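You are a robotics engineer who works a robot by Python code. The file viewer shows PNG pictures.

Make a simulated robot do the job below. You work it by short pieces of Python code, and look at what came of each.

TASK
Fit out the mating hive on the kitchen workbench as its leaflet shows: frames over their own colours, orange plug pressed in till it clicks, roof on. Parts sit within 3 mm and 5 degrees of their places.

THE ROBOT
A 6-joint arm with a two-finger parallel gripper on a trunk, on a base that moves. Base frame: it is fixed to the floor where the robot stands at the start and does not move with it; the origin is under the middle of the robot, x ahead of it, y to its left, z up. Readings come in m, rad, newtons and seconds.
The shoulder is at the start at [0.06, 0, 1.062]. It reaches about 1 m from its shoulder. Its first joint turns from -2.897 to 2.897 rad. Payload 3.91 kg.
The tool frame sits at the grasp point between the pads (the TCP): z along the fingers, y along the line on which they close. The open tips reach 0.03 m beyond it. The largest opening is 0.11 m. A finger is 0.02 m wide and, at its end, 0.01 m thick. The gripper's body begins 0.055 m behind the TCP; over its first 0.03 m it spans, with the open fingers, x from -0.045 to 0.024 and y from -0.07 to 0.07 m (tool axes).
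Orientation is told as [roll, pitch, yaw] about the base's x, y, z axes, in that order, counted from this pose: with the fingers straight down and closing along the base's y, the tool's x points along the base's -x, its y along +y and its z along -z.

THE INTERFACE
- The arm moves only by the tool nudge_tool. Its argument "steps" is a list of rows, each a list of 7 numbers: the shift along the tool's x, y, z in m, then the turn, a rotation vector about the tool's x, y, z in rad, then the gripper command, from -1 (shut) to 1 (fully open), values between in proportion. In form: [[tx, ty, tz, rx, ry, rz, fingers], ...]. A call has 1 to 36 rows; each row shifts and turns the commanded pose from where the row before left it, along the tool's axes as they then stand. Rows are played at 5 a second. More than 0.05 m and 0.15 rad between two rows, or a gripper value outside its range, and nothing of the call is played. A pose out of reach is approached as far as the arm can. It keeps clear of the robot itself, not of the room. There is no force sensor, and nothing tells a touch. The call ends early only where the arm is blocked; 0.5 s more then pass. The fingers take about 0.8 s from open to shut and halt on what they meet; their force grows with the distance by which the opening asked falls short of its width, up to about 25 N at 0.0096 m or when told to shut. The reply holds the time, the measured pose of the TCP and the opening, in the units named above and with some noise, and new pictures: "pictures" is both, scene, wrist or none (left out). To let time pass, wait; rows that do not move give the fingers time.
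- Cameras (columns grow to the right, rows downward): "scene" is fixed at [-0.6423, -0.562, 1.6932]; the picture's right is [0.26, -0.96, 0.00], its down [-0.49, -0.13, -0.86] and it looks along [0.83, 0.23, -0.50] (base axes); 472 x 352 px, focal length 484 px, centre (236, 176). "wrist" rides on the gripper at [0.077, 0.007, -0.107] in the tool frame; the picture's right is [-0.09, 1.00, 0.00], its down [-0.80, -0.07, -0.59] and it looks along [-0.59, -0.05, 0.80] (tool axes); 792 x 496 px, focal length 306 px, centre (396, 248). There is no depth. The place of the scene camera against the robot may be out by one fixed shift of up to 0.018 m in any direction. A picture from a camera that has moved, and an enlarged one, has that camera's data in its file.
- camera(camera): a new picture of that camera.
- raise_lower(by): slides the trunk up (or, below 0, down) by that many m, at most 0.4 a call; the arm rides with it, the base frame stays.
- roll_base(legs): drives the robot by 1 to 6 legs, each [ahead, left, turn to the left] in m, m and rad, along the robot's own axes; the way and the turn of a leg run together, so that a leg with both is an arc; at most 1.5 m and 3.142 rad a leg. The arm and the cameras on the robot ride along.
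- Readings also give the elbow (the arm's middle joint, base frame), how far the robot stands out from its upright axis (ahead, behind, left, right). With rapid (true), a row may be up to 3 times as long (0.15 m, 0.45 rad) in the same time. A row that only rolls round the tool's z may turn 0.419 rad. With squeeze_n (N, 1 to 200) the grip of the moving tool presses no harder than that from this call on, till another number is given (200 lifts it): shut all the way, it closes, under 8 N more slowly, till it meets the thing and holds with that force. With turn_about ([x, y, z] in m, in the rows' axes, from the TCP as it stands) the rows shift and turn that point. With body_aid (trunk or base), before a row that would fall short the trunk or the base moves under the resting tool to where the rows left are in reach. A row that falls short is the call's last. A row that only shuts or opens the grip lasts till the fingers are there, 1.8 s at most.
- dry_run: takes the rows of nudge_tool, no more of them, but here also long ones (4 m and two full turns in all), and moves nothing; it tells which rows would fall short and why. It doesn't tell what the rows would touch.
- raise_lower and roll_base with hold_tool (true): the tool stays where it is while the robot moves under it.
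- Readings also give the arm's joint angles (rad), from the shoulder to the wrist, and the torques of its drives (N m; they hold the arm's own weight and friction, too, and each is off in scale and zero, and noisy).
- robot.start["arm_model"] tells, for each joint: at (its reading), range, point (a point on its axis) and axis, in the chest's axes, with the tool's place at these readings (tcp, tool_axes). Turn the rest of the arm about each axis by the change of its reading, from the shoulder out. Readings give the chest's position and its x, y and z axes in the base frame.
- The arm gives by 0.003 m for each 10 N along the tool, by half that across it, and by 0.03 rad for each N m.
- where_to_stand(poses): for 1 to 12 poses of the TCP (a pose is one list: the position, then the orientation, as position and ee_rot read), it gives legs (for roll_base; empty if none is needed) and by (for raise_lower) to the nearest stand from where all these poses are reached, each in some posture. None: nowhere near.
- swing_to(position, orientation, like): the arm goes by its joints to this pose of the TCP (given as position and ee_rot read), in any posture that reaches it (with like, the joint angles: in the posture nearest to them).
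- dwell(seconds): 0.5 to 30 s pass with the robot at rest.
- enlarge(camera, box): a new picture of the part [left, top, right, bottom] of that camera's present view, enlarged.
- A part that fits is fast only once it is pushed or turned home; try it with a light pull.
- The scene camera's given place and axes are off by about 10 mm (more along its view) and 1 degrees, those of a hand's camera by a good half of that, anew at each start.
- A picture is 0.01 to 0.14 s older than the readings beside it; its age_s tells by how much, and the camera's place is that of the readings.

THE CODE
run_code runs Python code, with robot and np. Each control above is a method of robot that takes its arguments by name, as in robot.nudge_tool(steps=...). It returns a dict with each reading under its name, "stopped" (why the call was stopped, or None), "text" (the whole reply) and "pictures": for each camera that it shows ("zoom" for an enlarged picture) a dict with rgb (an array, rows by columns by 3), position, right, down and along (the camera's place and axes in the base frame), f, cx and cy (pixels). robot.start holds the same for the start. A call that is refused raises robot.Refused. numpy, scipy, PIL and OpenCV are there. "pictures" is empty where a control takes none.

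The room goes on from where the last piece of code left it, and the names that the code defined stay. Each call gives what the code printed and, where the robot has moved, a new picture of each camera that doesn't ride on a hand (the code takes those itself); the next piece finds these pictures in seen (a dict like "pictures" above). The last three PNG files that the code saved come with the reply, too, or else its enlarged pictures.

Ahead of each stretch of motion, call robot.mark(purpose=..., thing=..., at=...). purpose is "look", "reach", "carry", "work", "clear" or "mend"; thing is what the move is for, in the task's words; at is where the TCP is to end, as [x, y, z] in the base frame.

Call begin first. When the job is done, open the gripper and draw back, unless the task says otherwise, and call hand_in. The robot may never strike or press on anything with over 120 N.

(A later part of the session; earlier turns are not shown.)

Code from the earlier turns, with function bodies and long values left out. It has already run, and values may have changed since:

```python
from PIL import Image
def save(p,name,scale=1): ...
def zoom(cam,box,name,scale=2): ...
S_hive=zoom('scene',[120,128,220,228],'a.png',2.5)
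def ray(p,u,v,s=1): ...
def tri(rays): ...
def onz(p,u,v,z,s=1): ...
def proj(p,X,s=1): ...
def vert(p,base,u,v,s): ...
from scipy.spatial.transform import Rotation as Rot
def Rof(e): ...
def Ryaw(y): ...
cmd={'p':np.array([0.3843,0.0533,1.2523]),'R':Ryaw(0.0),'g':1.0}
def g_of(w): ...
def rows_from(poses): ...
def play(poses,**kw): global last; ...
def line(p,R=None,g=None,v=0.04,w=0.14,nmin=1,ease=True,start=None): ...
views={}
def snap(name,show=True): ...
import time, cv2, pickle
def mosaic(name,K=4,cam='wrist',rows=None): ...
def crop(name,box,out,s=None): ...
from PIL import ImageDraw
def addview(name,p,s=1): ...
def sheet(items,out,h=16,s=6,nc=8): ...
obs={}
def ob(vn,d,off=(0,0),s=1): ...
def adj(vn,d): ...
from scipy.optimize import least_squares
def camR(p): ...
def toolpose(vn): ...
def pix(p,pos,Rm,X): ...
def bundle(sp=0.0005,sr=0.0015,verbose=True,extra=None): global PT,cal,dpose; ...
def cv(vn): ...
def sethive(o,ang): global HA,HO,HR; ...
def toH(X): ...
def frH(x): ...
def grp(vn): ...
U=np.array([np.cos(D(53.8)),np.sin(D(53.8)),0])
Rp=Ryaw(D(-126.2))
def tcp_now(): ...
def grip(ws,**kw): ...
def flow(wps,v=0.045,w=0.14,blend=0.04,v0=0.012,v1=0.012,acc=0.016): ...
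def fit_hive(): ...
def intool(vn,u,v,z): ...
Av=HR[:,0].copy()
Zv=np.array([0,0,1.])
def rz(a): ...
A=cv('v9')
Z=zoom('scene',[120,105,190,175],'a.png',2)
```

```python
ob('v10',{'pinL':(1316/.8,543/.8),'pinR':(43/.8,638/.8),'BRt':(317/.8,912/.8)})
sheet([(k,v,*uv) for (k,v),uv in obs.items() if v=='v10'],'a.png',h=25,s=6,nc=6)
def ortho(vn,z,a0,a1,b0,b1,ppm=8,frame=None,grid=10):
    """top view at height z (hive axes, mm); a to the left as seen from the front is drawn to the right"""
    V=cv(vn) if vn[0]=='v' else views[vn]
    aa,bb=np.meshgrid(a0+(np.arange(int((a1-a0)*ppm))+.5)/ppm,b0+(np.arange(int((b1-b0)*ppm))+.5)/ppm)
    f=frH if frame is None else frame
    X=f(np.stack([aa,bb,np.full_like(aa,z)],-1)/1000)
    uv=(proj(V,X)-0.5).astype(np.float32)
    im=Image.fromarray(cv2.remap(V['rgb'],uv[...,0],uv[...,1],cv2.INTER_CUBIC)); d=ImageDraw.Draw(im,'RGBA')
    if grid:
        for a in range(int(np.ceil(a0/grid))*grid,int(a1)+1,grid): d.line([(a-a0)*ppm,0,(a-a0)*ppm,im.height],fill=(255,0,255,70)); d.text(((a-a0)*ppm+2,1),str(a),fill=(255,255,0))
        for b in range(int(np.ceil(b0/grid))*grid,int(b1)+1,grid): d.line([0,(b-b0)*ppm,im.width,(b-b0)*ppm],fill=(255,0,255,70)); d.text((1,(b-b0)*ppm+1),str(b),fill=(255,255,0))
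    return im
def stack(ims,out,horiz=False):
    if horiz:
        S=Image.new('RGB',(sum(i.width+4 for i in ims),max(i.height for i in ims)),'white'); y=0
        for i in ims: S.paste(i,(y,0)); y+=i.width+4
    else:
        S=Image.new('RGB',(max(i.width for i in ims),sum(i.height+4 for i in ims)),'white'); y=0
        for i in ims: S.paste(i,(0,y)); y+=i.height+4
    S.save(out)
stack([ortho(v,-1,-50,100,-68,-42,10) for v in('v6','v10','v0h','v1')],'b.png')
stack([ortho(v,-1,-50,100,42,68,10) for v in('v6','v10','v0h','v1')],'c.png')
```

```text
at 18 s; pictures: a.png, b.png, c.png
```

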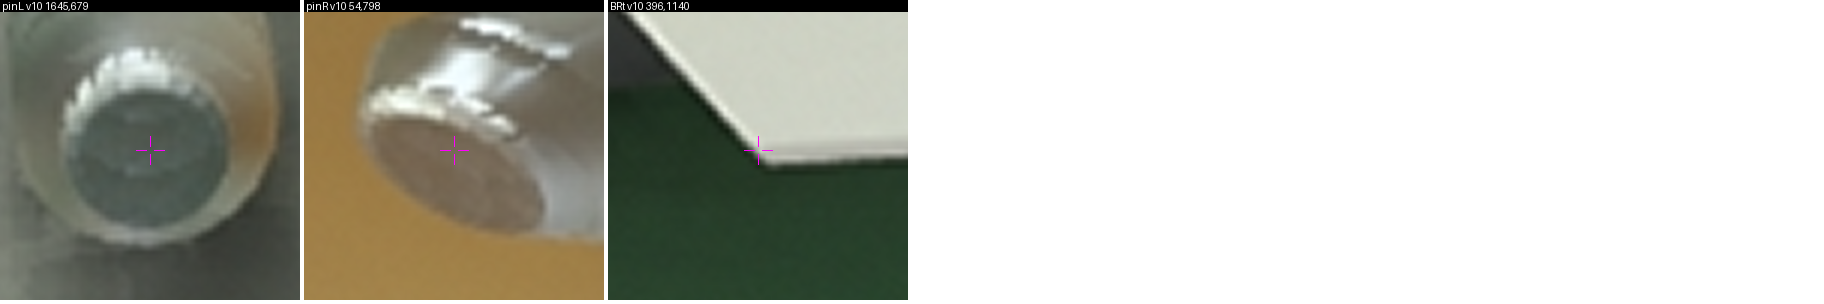

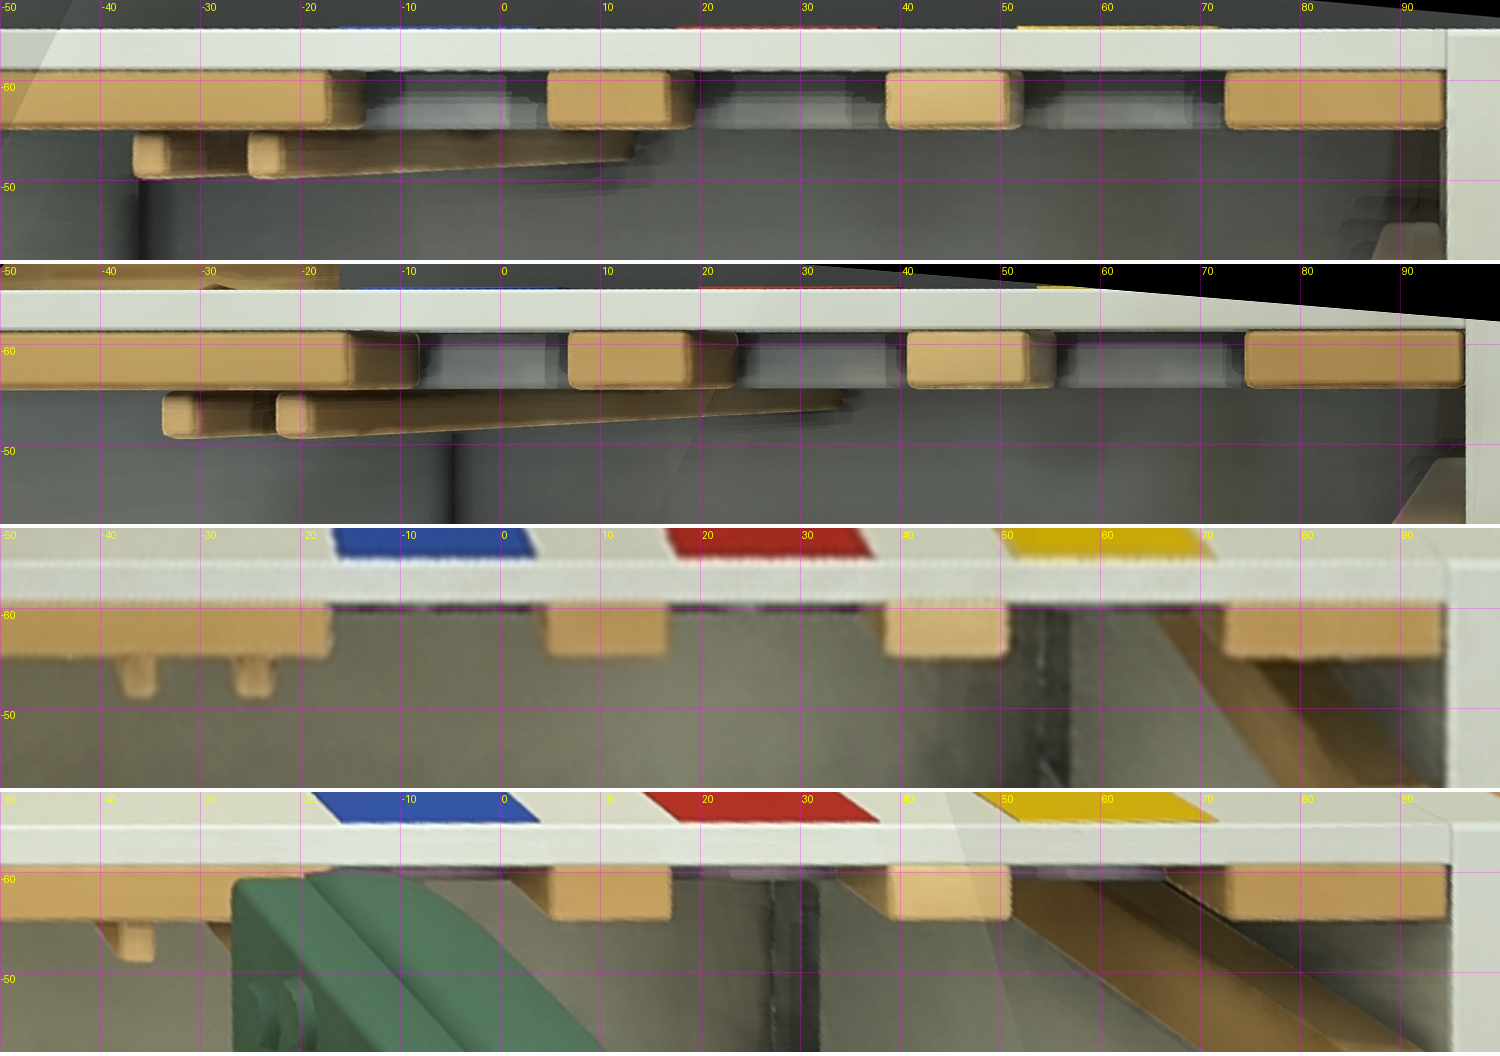

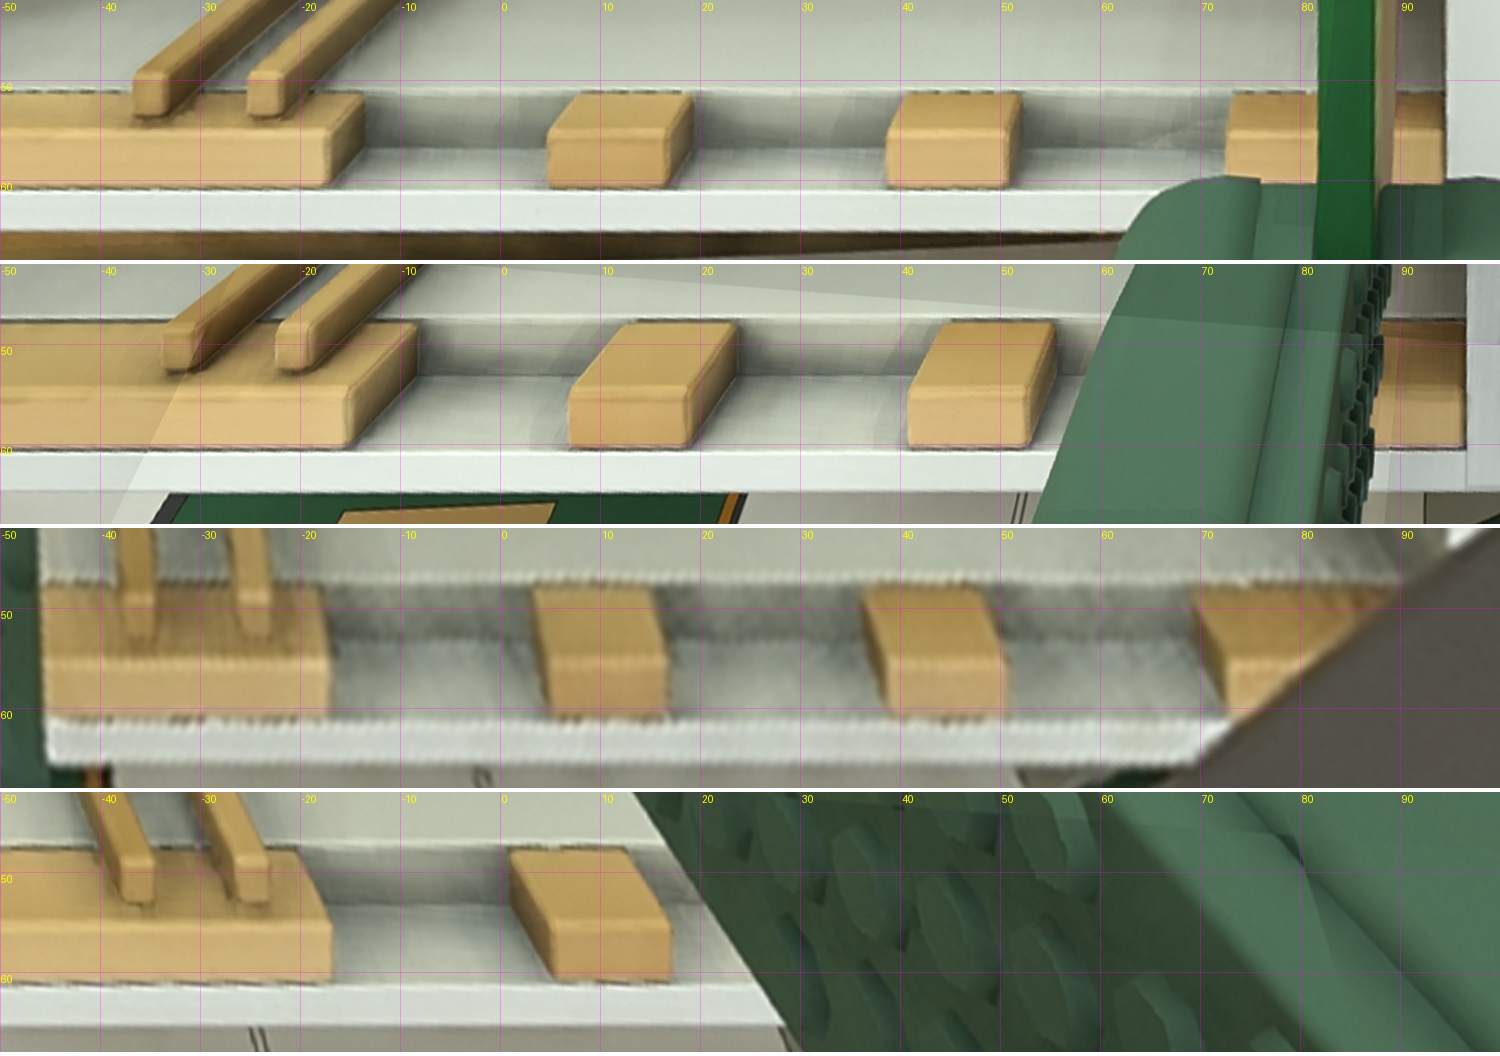

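```python
def shiftcheck(ref,box,roi):
    p=robot.enlarge(camera='scene',box=box)['pictures']['zoom']
    a=cv2.cvtColor(ref['rgb'],cv2.COLOR_RGB2GRAY).astype(np.float32); b=cv2.cvtColor(p['rgb'],cv2.COLOR_RGB2GRAY).astype(np.float32)
    x0,y0,x1,y1=roi; M=np.eye(2,3,dtype=np.float32); M[:,2]=x0,y0
    cc,M=cv2.findTransformECC(a[y0:y1,x0:x1],b,M,cv2.MOTION_TRANSLATION)
    return cc,M[:,2]-(x0,y0),'mm per px',1400/p['f']
print(shiftcheck(S_hive,[120,128,220,228],(85,90,200,260)))
print(shiftcheck(S_hive,[120,128,220,228],(190,240,290,345)))
adj('v10',dict(pinL=(-.3,1.3),pinR=(0.5,4.3),BRt=(1.5,2.5)))
bundle(sp=0.0008,sr=0.002,verbose=False); print({g:np.round(d*1000,1) for g,d in dpose.items()}); fit_hive()
for k in ['dLF','dLB','dRF','dRB','blRF','blRB','pinL','pinR']: print(k,PT[k])
```

```text
(0.9710357013663653, array([-0.0312,  0.1576]), 'mm per px', 0.822513365842195)
(0.9994764206660869, array([-0.051 , -0.0289]), 'mm per px', 0.822513365842195)
cam corr [-5.2262 -3.2921 -0.4568 -8.6412 -1.6128 -0.0709] sd [0.4776 0.1937 1.0568 2.2585 1.2109 0.6244]
{'v0': array([-0.2,  0.4,  0.6, -0.6,  0.5,  0.6]), 'v1': array([-0.2, -0.1, -0.1, -0.2,  1.1, -0.2]), 'v10': array([-0.4, -1.1,  0.1, -0.3, -0.1, -0.2]), 'v2': array([ 0.2, -0. ,  0.6, -0.4, -1.1,  0.2]), 'v3': array([ 0. , -0.6, -0.5,  0.3,  0.5, -0.2]), 'v4': array([-0.2,  1.1, -0.3,  0.1,  0. , -0. ]), 'v6': array([ 0.8,  0.3, -0.4,  0. , -1.1,  1.2])}
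hive [ 0.524  -0.0392  1.0332] 51.28606999217889 51.2195986581668
dLF [ 0.2617 -0.4397  1.0133]
dLB [ 0.2662 -0.4431  1.0133]
dRF [ 0.198  -0.527   1.0131]
dRB [ 0.2026 -0.53    1.0134]
blRF [ 0.2573 -0.5775  0.9973]
blRB [ 0.2726 -0.5884  0.9977]
pinL [0.5863 0.0383 1.0386]
pinR [ 0.4617 -0.1168  1.0397]
at 18 s; pictures: 119_zoom.png, 120_zoom.png
```

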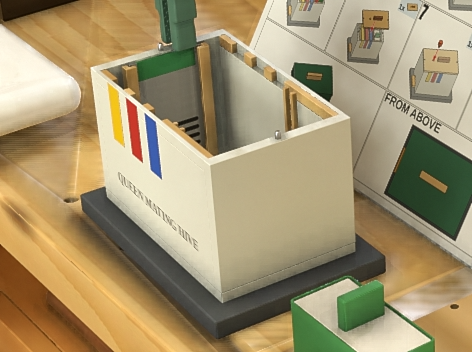

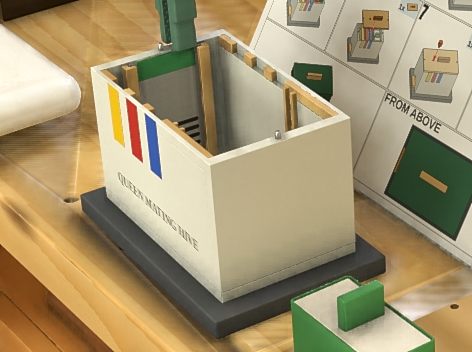

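```python
dc=np.mean([PT[k] for k in ['dLF','dLB','dRF','dRB']],0); gp=np.r_[dc[:2],dc[2]+0.017]; print(gp)
robot.mark(purpose='reach',thing='divider (brown board, leaflet step 3)',at=[float(x) for x in gp])
P=flow([(np.r_[cmd['p'][:2],1.125],None,g_of(0.015)),(np.r_[gp[:2],1.115],Rp,g_of(0.03)),(gp,None,None)],blend=0.04,v1=0.008,acc=0.014)
print(len(P)); print(np.array([p for p,_,_ in P]))
r=play(P)
m=mosaic('v11'); crop('v11',(800,0,3168,1200),'a.png',0.75)
```

```text
[ 0.2321 -0.485   1.0303]
20
[[ 0.5943  0.0252  1.078 ]
 [ 0.5939  0.0247  1.1028]
 [ 0.5774  0.0014  1.1239]
 [ 0.5524 -0.0337  1.1238]
 [ 0.5275 -0.0688  1.1232]
 [ 0.5025 -0.104   1.1225]
 [ 0.4776 -0.1391  1.1218]
 [ 0.4527 -0.1743  1.1211]
 [ 0.4277 -0.2094  1.1204]
 [ 0.4028 -0.2445  1.1197]
 [ 0.3778 -0.2797  1.119 ]
 [ 0.3529 -0.3148  1.1183]
 [ 0.328  -0.3499  1.1176]
 [ 0.303  -0.3851  1.117 ]
 [ 0.2781 -0.4202  1.1163]
 [ 0.2532 -0.4553  1.1155]
 [ 0.2337 -0.4827  1.0932]
 [ 0.2321 -0.485   1.059 ]
 [ 0.2321 -0.485   1.0379]
 [ 0.2321 -0.485   1.0303]]
t 23.2 n 20 pos [0.2317, -0.4859, 1.0314] rot [0.001, -0.002, -2.203] w 0.0298 err mm [-0.4 -0.9  1.1] mrad [-2.2  0.4 -0.4] stopped None
   q [1.101, 0.62, 0.0, 1.41, -0.003, 1.11, 1.101] tau [-0.1, -19.18, 0.08, -6.4, -0.9, -0.03, 0.03] chest [0.0005, -0.0017, 1.0618]
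at 23 s; pictures: scene, a.png
```

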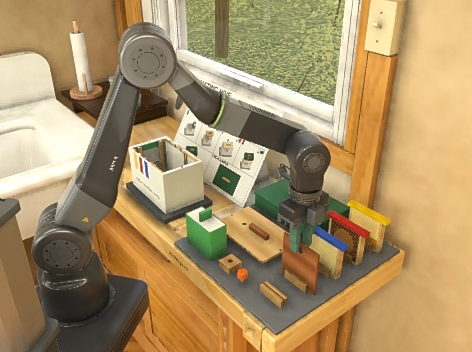

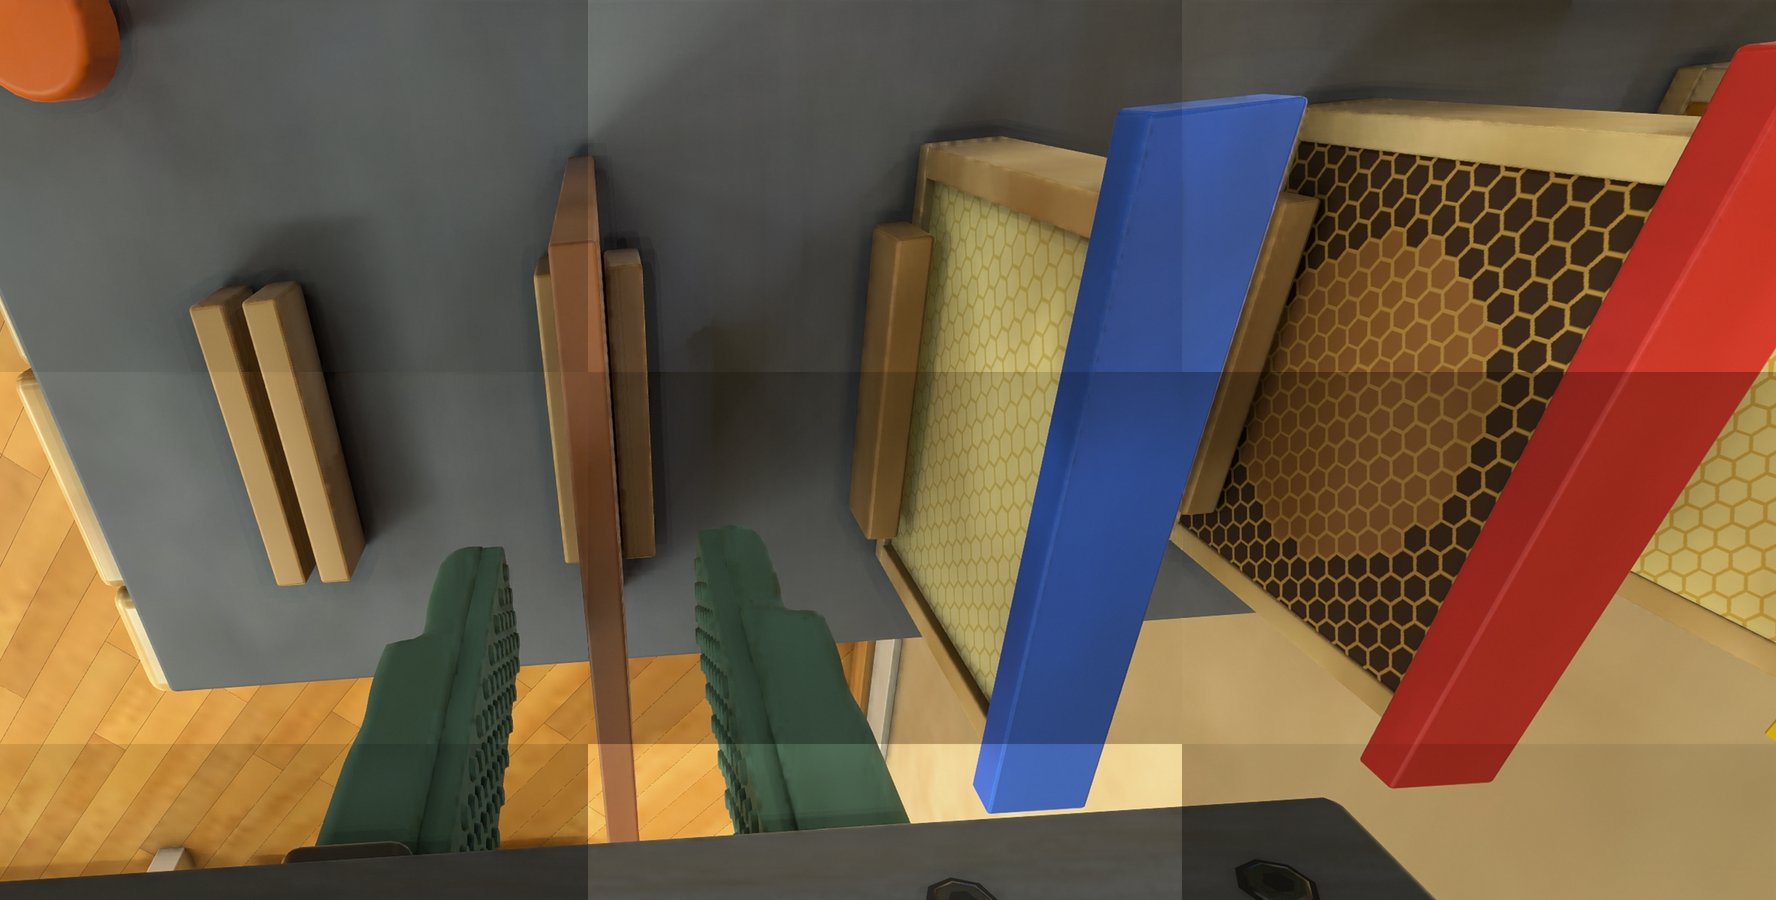

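```python
print('div top near in tool',intool('v11',800+574/.75,242/.75,0.0172)*1000)
r=grip([0.016,0.0])
Z=zoom('wrist',[330,30,470,280],'a.png',1.5); addview('v12',Z,1.5)
Rh=Ryaw(HA-np.pi/2); Av=HR[:,0].copy();Bv=HR[:,1].copy()
tgt=frH([-0.03025,0.0,0]); hov=np.r_[tgt[:2],HO[2]+0.012+0.117+0.017]
if 0.002<r['gripper_width']<0.007:
    robot.mark(purpose='carry',thing='divider (brown board, leaflet step 3)',at=[float(tgt[0]),float(tgt[1]),1.048])
    P=flow([(np.r_[cmd['p'][:2],1.19],None,None),(np.r_[tgt[:2]-0.02*U[:2],1.205],Rh,None),(hov,None,None)],blend=0.045,v1=0.006,acc=0.014)
    r=play(P)
    m=mosaic('v13'); crop('v13',(900,0,2500,1200),'b.png')
```

```text
div top near in tool [53.8887  0.3724 17.2   ]
t 24.4 n 2 pos [0.2315, -0.4861, 1.031] rot [0.0, -0.002, -2.203] w 0.0051 err mm [-0.6 -1.1  0.7] mrad [-1.6  1.2 -0.4] stopped None
   q [1.101, 0.621, 0.0, 1.41, -0.003, 1.112, 1.101] tau [0.03, -18.95, 0.22, -6.89, -0.89, 0.0, 0.0] chest [0.0005, -0.0017, 1.0618]
t 29.2 n 18 pos [0.5043, -0.0632, 1.1793] rot [-0.004, 0.002, -0.677] w 0.0051 err mm [-0.8 -0.4  0.1] mrad [-1.9  4.1 -1.3] stopped None
   q [-0.005, 0.337, 0.0, 1.372, -0.002, 1.433, 0.682] tau [0.29, -13.72, 0.11, -8.14, -0.98, 0.13, 0.0] chest [0.0006, 0.0002, 1.0622]
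at 29 s; pictures: scene, a.png, b.png
```

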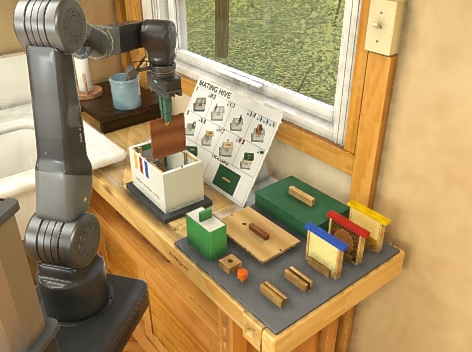

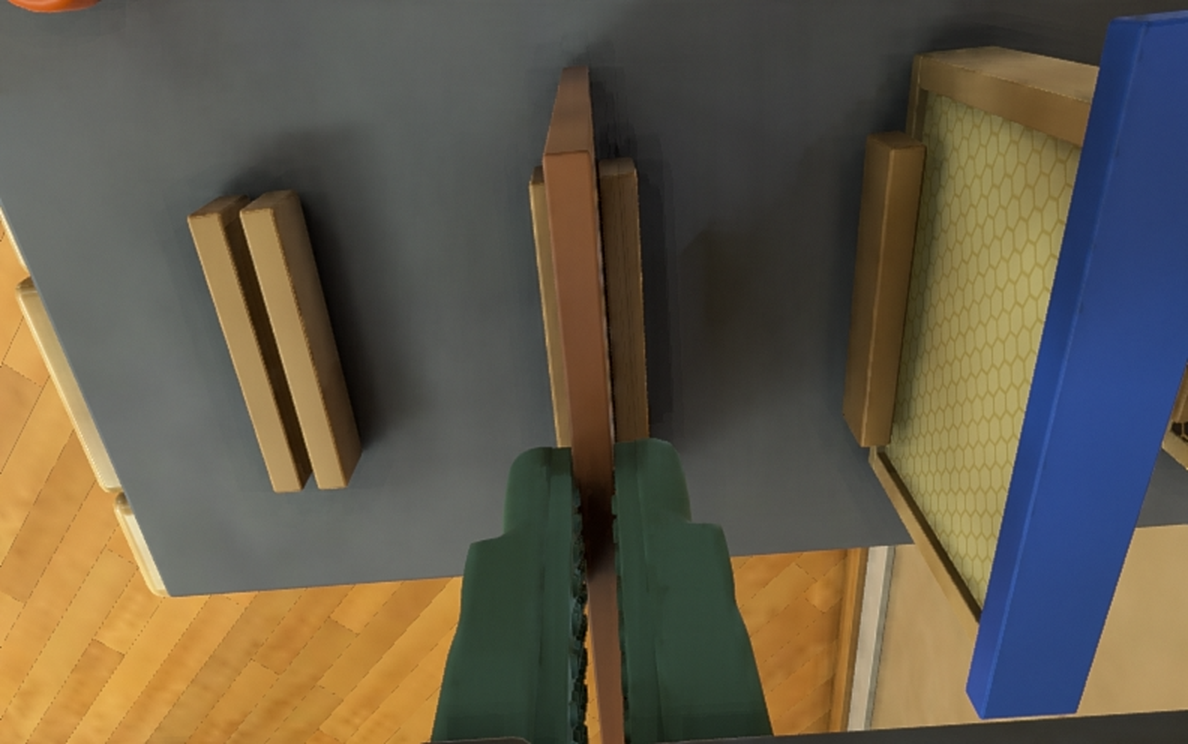

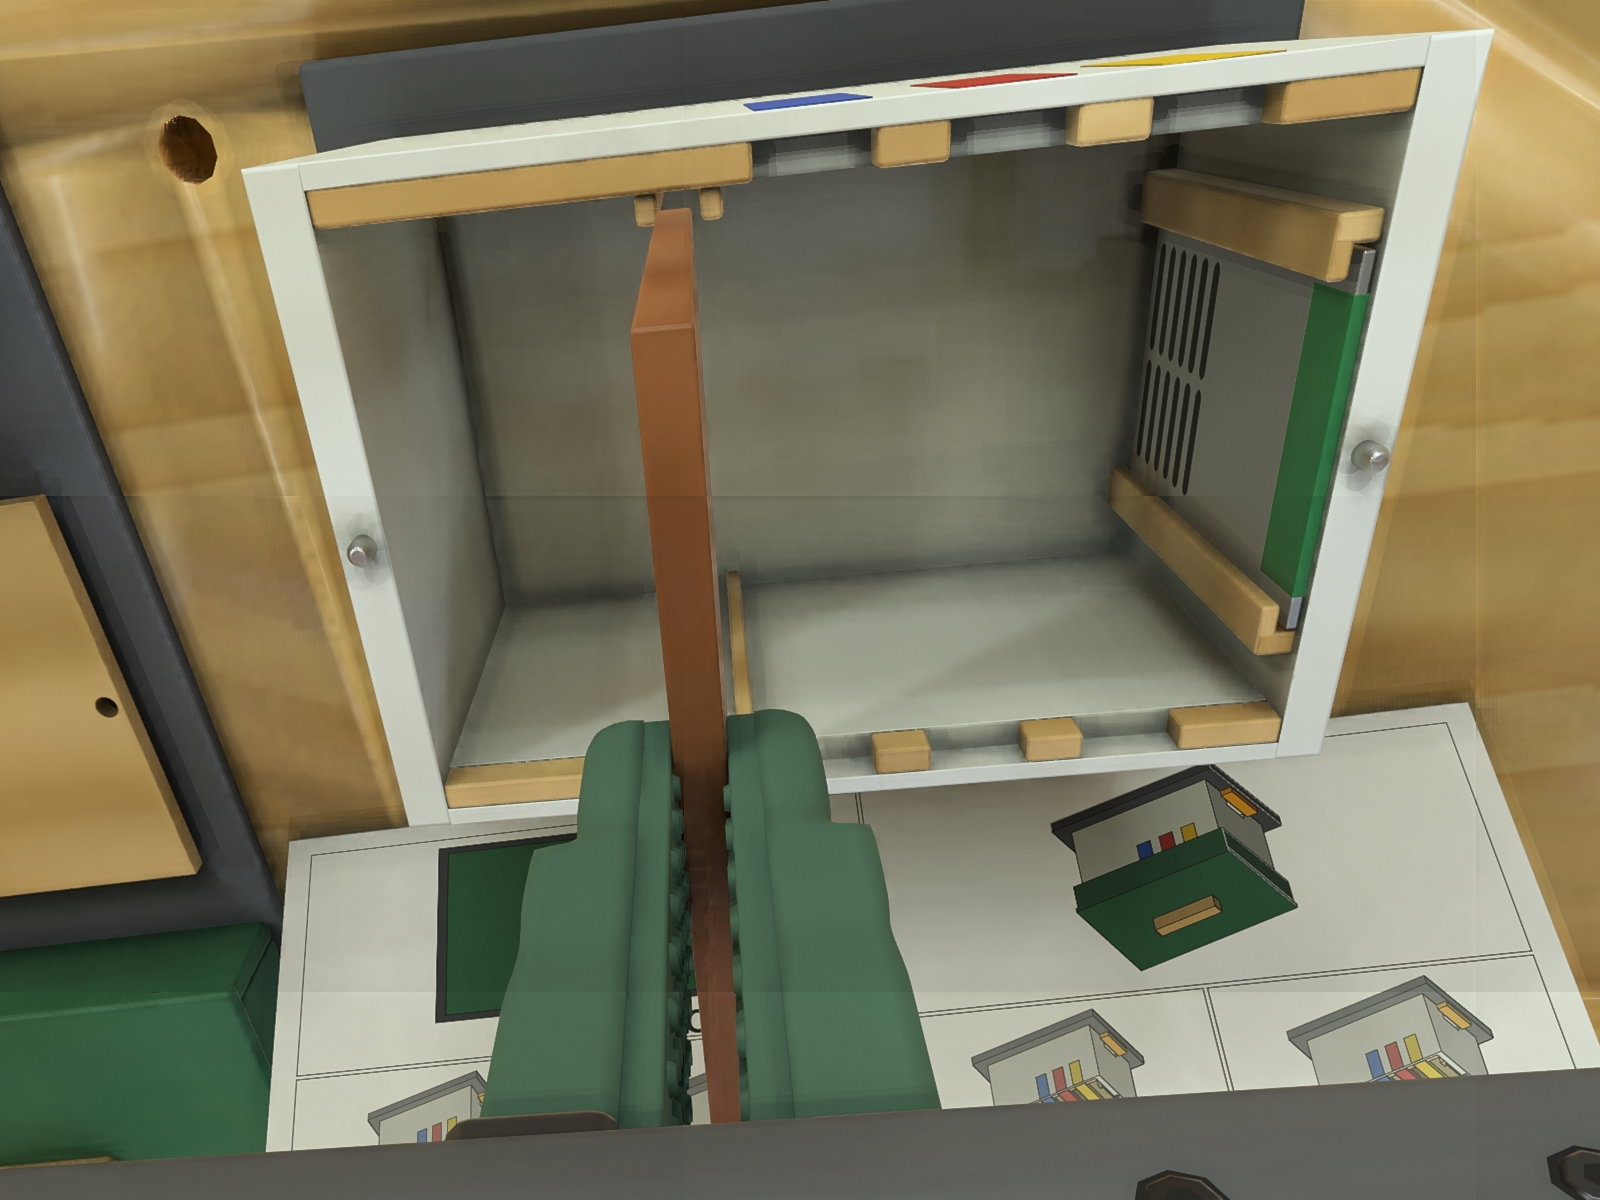

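```python
ob('v13',{'pinL':(1378,460),'pinR':(357,555),'FLt':(1494,29),'FRt':(242,170),'BRt':(410,826),'BLt':(1320,753),'cbpL':(106.5,707)},(900,0))
ob('v10',{'BLt':(1327/.8,855/.8)})
sheet([(k,v,*uv) for (k,v),uv in obs.items() if v=='v13'],'a.png',h=16,s=6,nc=8)
del obs[('BLt','v10')]
Z=zoom('wrist',[372,35,418,90],'b.png',1.5); addview('v13a',Z,1.5)
```

```text
at 29 s; pictures: a.png, b.png
```

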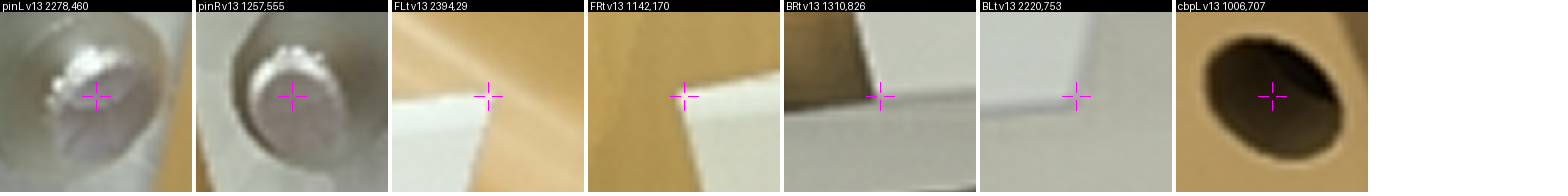

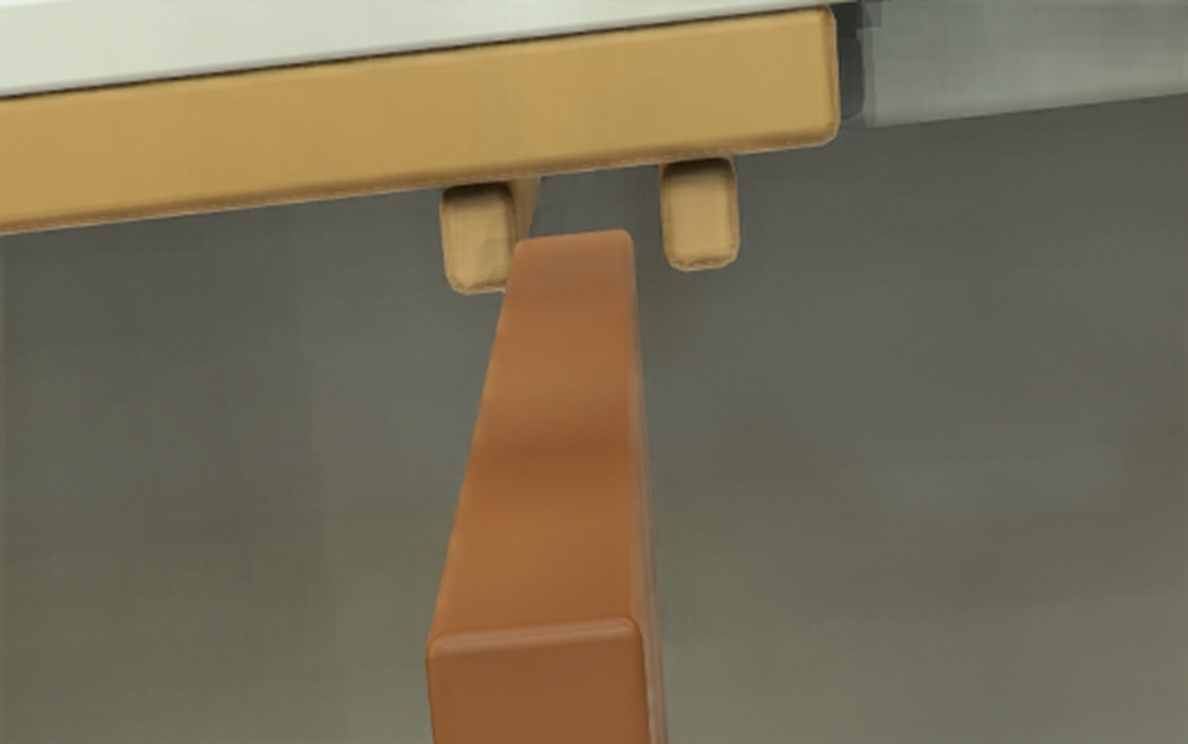

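```python
adj('v13',dict(pinL=(.3,2.5),pinR=(1,2.7),FLt=(.7,-1),FRt=(-1.3,-.7),BRt=(-.5,2),BLt=(.3,2.5),cbpL=(0,.3)))
def level(X):
    z=X['FLt'][2]
    return np.array([X['FRt'][2]-z,X['BRt'][2]-z,X['pinL'][2]-X['pinR'][2],X['cbpL'][2]-X['cbpR'][2],X['cbFR'][2]-X['cbBL'][2],X['cbBR'][2]-X['cbBL'][2]])/0.0002
bundle(sp=0.0008,sr=0.002,verbose=False,extra=level); print({g:np.round(d*1000,1) for g,d in dpose.items()}); fit_hive()
for k in ['FLt','FRt','BRt','pinL','pinR']: print(k,toH(PT[k])*1000)
A=cv('v13a'); print('BLt',toH(onz(cv('v13'),*obs[('BLt','v13')],HO[2]))*1000)
Rh=Ryaw(HA-np.pi/2); Av=HR[:,0].copy();Bv=HR[:,1].copy()
print('tcp in hive',toH(A['tp'])*1000,Rot.from_matrix(A['tR']@Rh.T).as_rotvec()*1000)
tn=intool('v13a',534,630,0.0175); bn=intool('v13a',574,233,0.0175+0.117); print(tn*1000,bn*1000)
print('near',toH(A['tp']+A['tR']@bn)*1000,'far',toH(A['tp']+A['tR']@(bn*[0,-1,1]*0+[bn[0]-0.1076,bn[1]-2*tn[1],bn[2]]))*1000)
print([toH(onz(A,u,v,HO[2]-0.004))*1000 for u,v in [(513,230),(663,215),(600,170)]])
```

```text
cam corr [-5.1791 -3.3416 -0.4608 -8.7913 -1.2954  0.0081] sd [0.4314 0.1806 1.0557 1.9283 1.1253 0.6077]
{'v0': array([-0. ,  0.4,  0.9, -0.7,  0.1,  0.2]), 'v1': array([-0.1, -0.1,  0.1,  0.1,  0.7, -0.5]), 'v10': array([-0.2, -1.3,  0.1, -0.4, -0.3, -0.2]), 'v13': array([-0.7,  0.3, -0.2,  0.2,  0.6,  0.9]), 'v2': array([ 0.2, -0.1,  0.5, -0.3, -1.3, -0.2]), 'v3': array([ 0.1, -0.5, -0.5,  0.4,  0.5, -0.4]), 'v4': array([-0.1,  1. , -0.3,  0.1,  0. , -0.1]), 'v6': array([ 0.9,  0.2, -0.4,  0.1, -0.9,  1.7])}
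hive [ 0.5241 -0.0393  1.0334] 51.33636589567239 51.33040319269791
FLt [105.022  -65.117    0.0034]
FRt [-104.8943  -65.0951    0.0013]
BRt [-104.9133   64.8      -0.0048]
pinL [99.4491  0.0103  6.1549]
pinR [-99.4491  -0.0103   6.2294]
BLt [105.0877  64.9658   0.    ]
tcp in hive [-30.503    1.3132 146.9095] [-1.1339  3.0019 -4.6134]
[53.6068  0.0476 17.5   ] [ 53.7174   0.3486 134.5   ]
near [-30.2773 -52.6228  12.4968] far [-30.8691  54.9755  12.3217]
[array([-33.7475, -51.846 ,  -4.    ]), array([-25.8073, -51.7823,  -4.    ]), array([-28.927 , -54.0653,  -4.    ])]
at 29 s; pictures: none, as the robot has not moved
```

```python
HM={'FLt':[105,-65,0],'FRt':[-105,-65,0],'BRt':[-105,65,0],'BLt':[105,65,0],'pinL':[99.45,0,6.2],'pinR':[-99.45,0,6.2]}
r=play(line(cmd['p']+0.0006*Av-0.0012*Bv-0.010*Zv,rz(0.002)@cmd['R'],v=0.008,nmin=2))
m=mosaic('v14')
Z=zoom('wrist',[372,35,418,90],'b.png',1.5); addview('v14a',Z,1.5)
def edgeloc(vn,segs,sp=0.0008,sr=0.002,search=(12,5,3),frame=None,quiet=False):
    """fit the view's pose to straight model edges (hive axes, mm) by their strongest gradient"""
    g=grp(vn); dpose[g]=dpose.get(g,np.zeros(6)); G=cv2.GaussianBlur(views[vn]['rgb'].astype(np.float32),(0,0),1.0)
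    from scipy.ndimage import map_coordinates
    f=frH if frame is None else frame
    for S in search:
        V=cv(vn); Xs=[];Ns=[];Ts=[]
        for a,b in segs:
            a=np.array(a,float);b=np.array(b,float); n=max(3,int(np.linalg.norm(b-a)/3))
            X=f((a+(b-a)*np.linspace(0,1,n)[:,None])/1000); uv=proj(V,X); t=uv[-1]-uv[0]; t/=np.linalg.norm(t); nn=np.array([-t[1],t[0]])
            for x,q in zip(X,uv):
                if not(S<q[0]<G.shape[1]-S and S<q[1]<G.shape[0]-S): continue
                s=np.arange(-S,S+.01,.25); c=q+s[:,None]*nn
                pr=np.stack([map_coordinates(G[...,k],[c[:,1]-.5,c[:,0]-.5],order=1) for k in range(3)],1)
                gr=np.linalg.norm(pr[4:]-pr[:-4],axis=1); i=gr.argmax()
                if gr[i]>12 and 0<i<len(gr)-1: Xs.append(x);Ns.append(nn);Ts.append(c[i+2])
        Xs,Ns,Ts=map(np.array,(Xs,Ns,Ts))
        def res(d):
            dpose[g]=d; return np.r_[((proj(cv(vn),Xs)-Ts)*Ns).sum(1)/0.7,d[:3]/sp,d[3:]/sr]
        s=least_squares(res,dpose[g],loss='cauchy',x_scale=0.001); dpose[g]=s.x
    e=res(s.x)[:-6]*0.7
    V=cv(vn)
    if not quiet: print('edges',len(e),'inl',(abs(e)<1).sum(),'med',np.median(abs(e)).round(2),'dpose',np.round(s.x*1000,1),'tcp',toH(V['tp'])*1000,'rot',Rot.from_matrix(V['tR']@Rh.T).as_rotvec()*1000)
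    return V
RIM=[([-105,-62,0],[-105,62,0]),([105,-62,0],[105,62,0]),([-92,-61,0],[92,-61,0]),([-92,61,0],[92,61,0]),([-94.7,-58,0],[-94.7,58,0]),([94.7,-58,0],[94.7,58,0])]
d13=dpose['v13'].copy(); edgeloc('v13',RIM); dpose['v13']=d13
V=edgeloc('v14',RIM); A=cv('v14a')
print('near',toH(A['tp']+A['tR']@bn)*1000,'far',toH(A['tp']+A['tR']@[bn[0]-0.1076,bn[1]-2*tn[1],bn[2]])*1000)
```

```text
t 30.2 n 3 pos [0.5051, -0.0628, 1.169] rot [-0.004, 0.002, -0.677] w 0.0051 err mm [ 0.6 -1.2 -0.2] mrad [-1.9  4.1 -3.3] stopped None
   q [-0.009, 0.342, 0.0, 1.396, -0.002, 1.405, 0.686] tau [-0.16, -13.83, 0.16, -7.91, -0.96, 0.03, 0.0] chest [0.0007, 0.0002, 1.0622]
edges 260 inl 227 med 0.5 dpose [-0.7  0.4 -0.3 -1.4 -0.3  1.2] tcp [-30.6557   0.5252 146.6567] rot [-2.5256  2.7166 -3.4314]
edges 260 inl 230 med 0.51 dpose [-0.  -1.   0.7  0.8 -1.3  0.6] tcp [-30.1629  -0.5852 136.2658] rot [-1.2398  4.424  -3.4066]
near [-29.5215 -55.3505   1.2789] far [-30.0522  52.2477   0.9317]
at 30 s; pictures: scene, b.png
```

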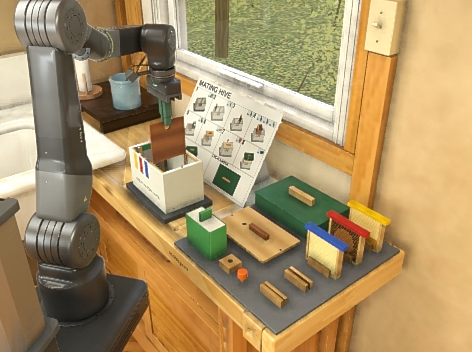

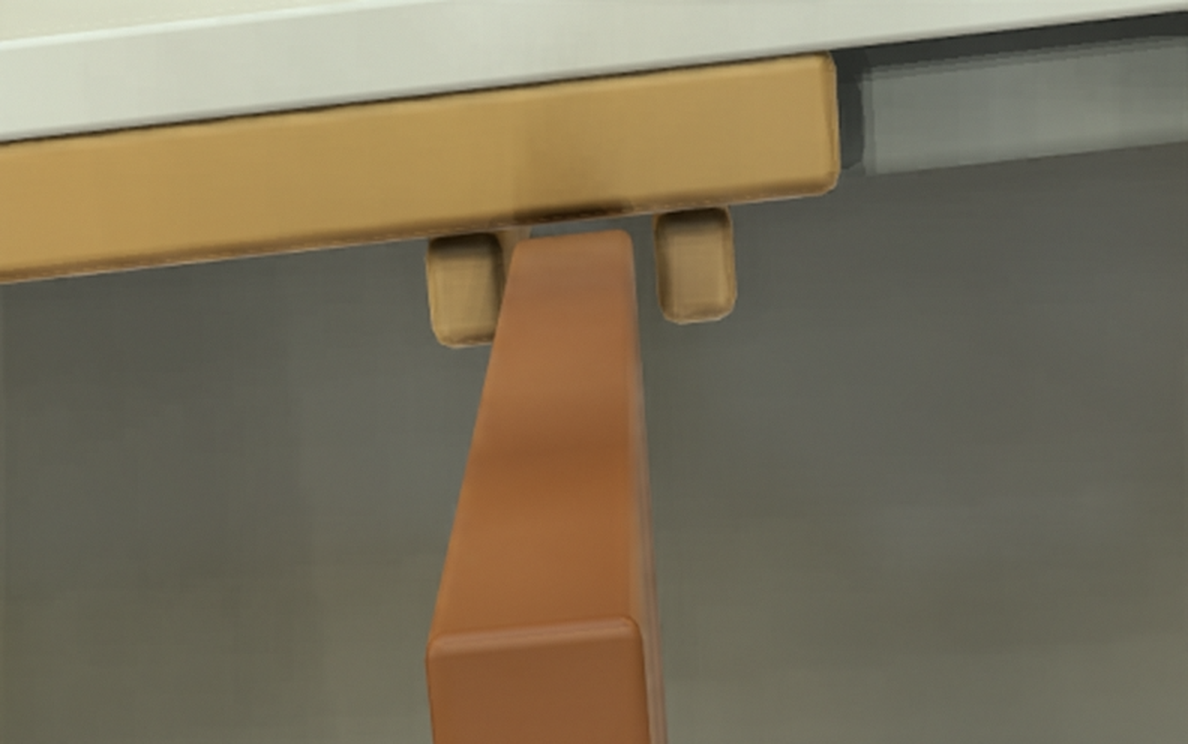

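```python
p0=cmd['p'].copy();R_=cmd['R'].copy()
r=play([(p0+0.0011*Bv-0.0005*Zv,R_,-1),(p0+0.0011*Bv-0.004*Zv,R_,-1),(p0+0.0011*Bv-0.010*Zv,R_,-1)])
m=mosaic('v15')
Z=zoom('wrist',[372,35,418,90],'b.png',1.5); addview('v15a',Z,1.5)
V=edgeloc('v15',RIM); A=cv('v15a')
print('near',toH(A['tp']+A['tR']@bn)*1000,'far',toH(A['tp']+A['tR']@[bn[0]-0.1076,bn[1]-2*tn[1],bn[2]])*1000)
Z=zoom('scene',[135,110,205,180],'a.png',2)
```

```text
t 31.2 n 3 pos [0.5054, -0.0631, 1.1585] rot [-0.004, 0.002, -0.677] w 0.0051 err mm [ 0.  -0.8 -0.7] mrad [-1.9  4.1 -3.3] stopped None
   q [-0.005, 0.353, 0.0, 1.412, 0.0, 1.381, 0.682] tau [0.72, -13.62, 0.0, -8.48, -0.98, 0.06, -0.07] chest [0.0006, 0.0002, 1.0622]
edges 260 inl 218 med 0.5 dpose [-0.1  0.3 -0.8  1.2  0.1  0.9] tcp [-30.2777   0.4087 126.1317] rot [-0.5064  4.033  -2.9963]
near [-30.3667 -53.318   -7.5027] far [-30.8791  54.2806  -7.7111]
at 31 s; pictures: scene, b.png, a.png
```

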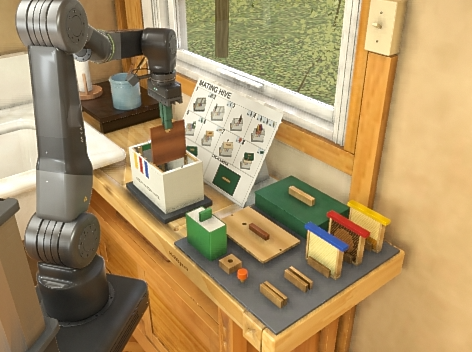

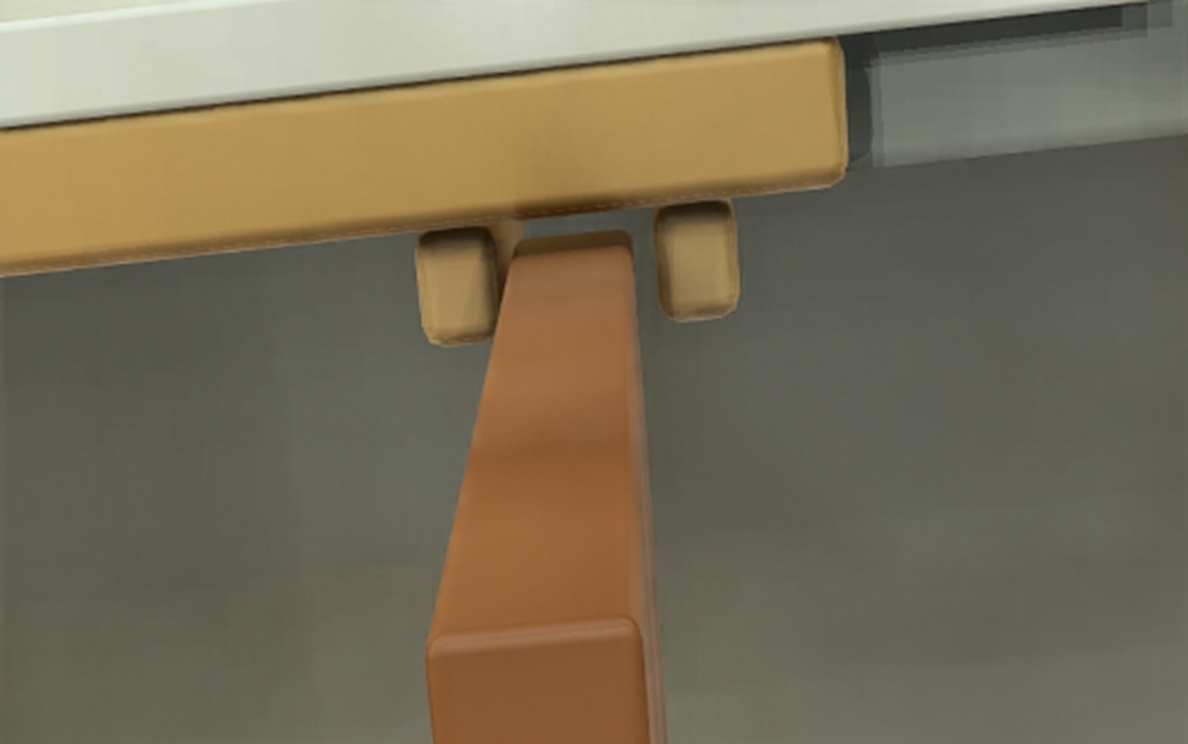

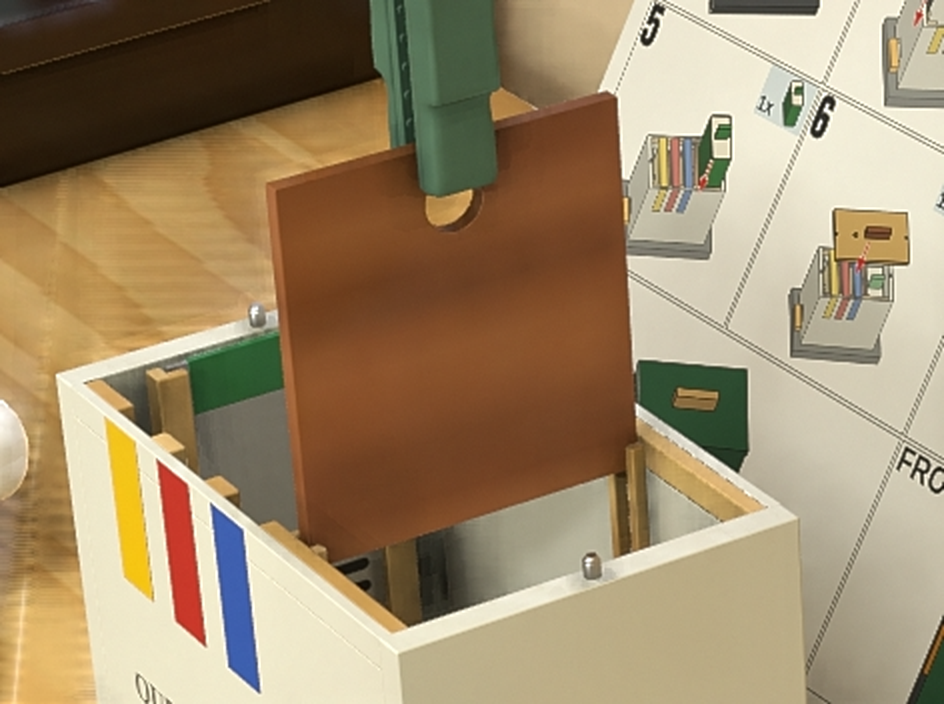

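```python
X,rr=tri([ray(cv('v10'),1259/.8,327/.8),ray(cv('v13'),900+1363,293)]); print(toH(X)*1000,rr)
zf=HO[2]+toH(X)[2]+0.0175
zf=float(np.clip(zf,1.0475,1.050)); print(zf)
r=play(flow([(np.r_[cmd['p'][:2],zf+0.0005],None,None)],v=0.02,v0=0.008,v1=0.003,acc=0.007))
m=mosaic('v16'); crop('v16',(700,0,2700,1200),'b.png',0.8)
V=edgeloc('v16',RIM)
Z=zoom('wrist',[372,35,418,90],'a.png',1.5)
```

```text
[ 93.5585 -27.9628  -1.8508] [0. 0.]
1.049034173307797
t 33.3 n 8 pos [0.5055, -0.0624, 1.0504] rot [-0.005, 0.001, -0.678] w 0.0051 err mm [ 0.1 -0.1  0.9] mrad [-3.3  3.9 -4.3] stopped None
   q [-0.009, 0.469, 0.0, 1.59, -0.005, 1.084, 0.689] tau [0.02, -14.17, -0.08, -6.69, -0.72, -0.1, -0.07] chest [0.0006, 0.0002, 1.0622]
edges 185 inl 167 med 0.36 dpose [-0.9 -0.4 -0.3 11.1 -5.4  2.7] tcp [-31.1086  -0.0529  16.1836] rot [ 6.7972 -1.3404 -3.3857]
at 33 s; pictures: scene, b.png, a.png
```

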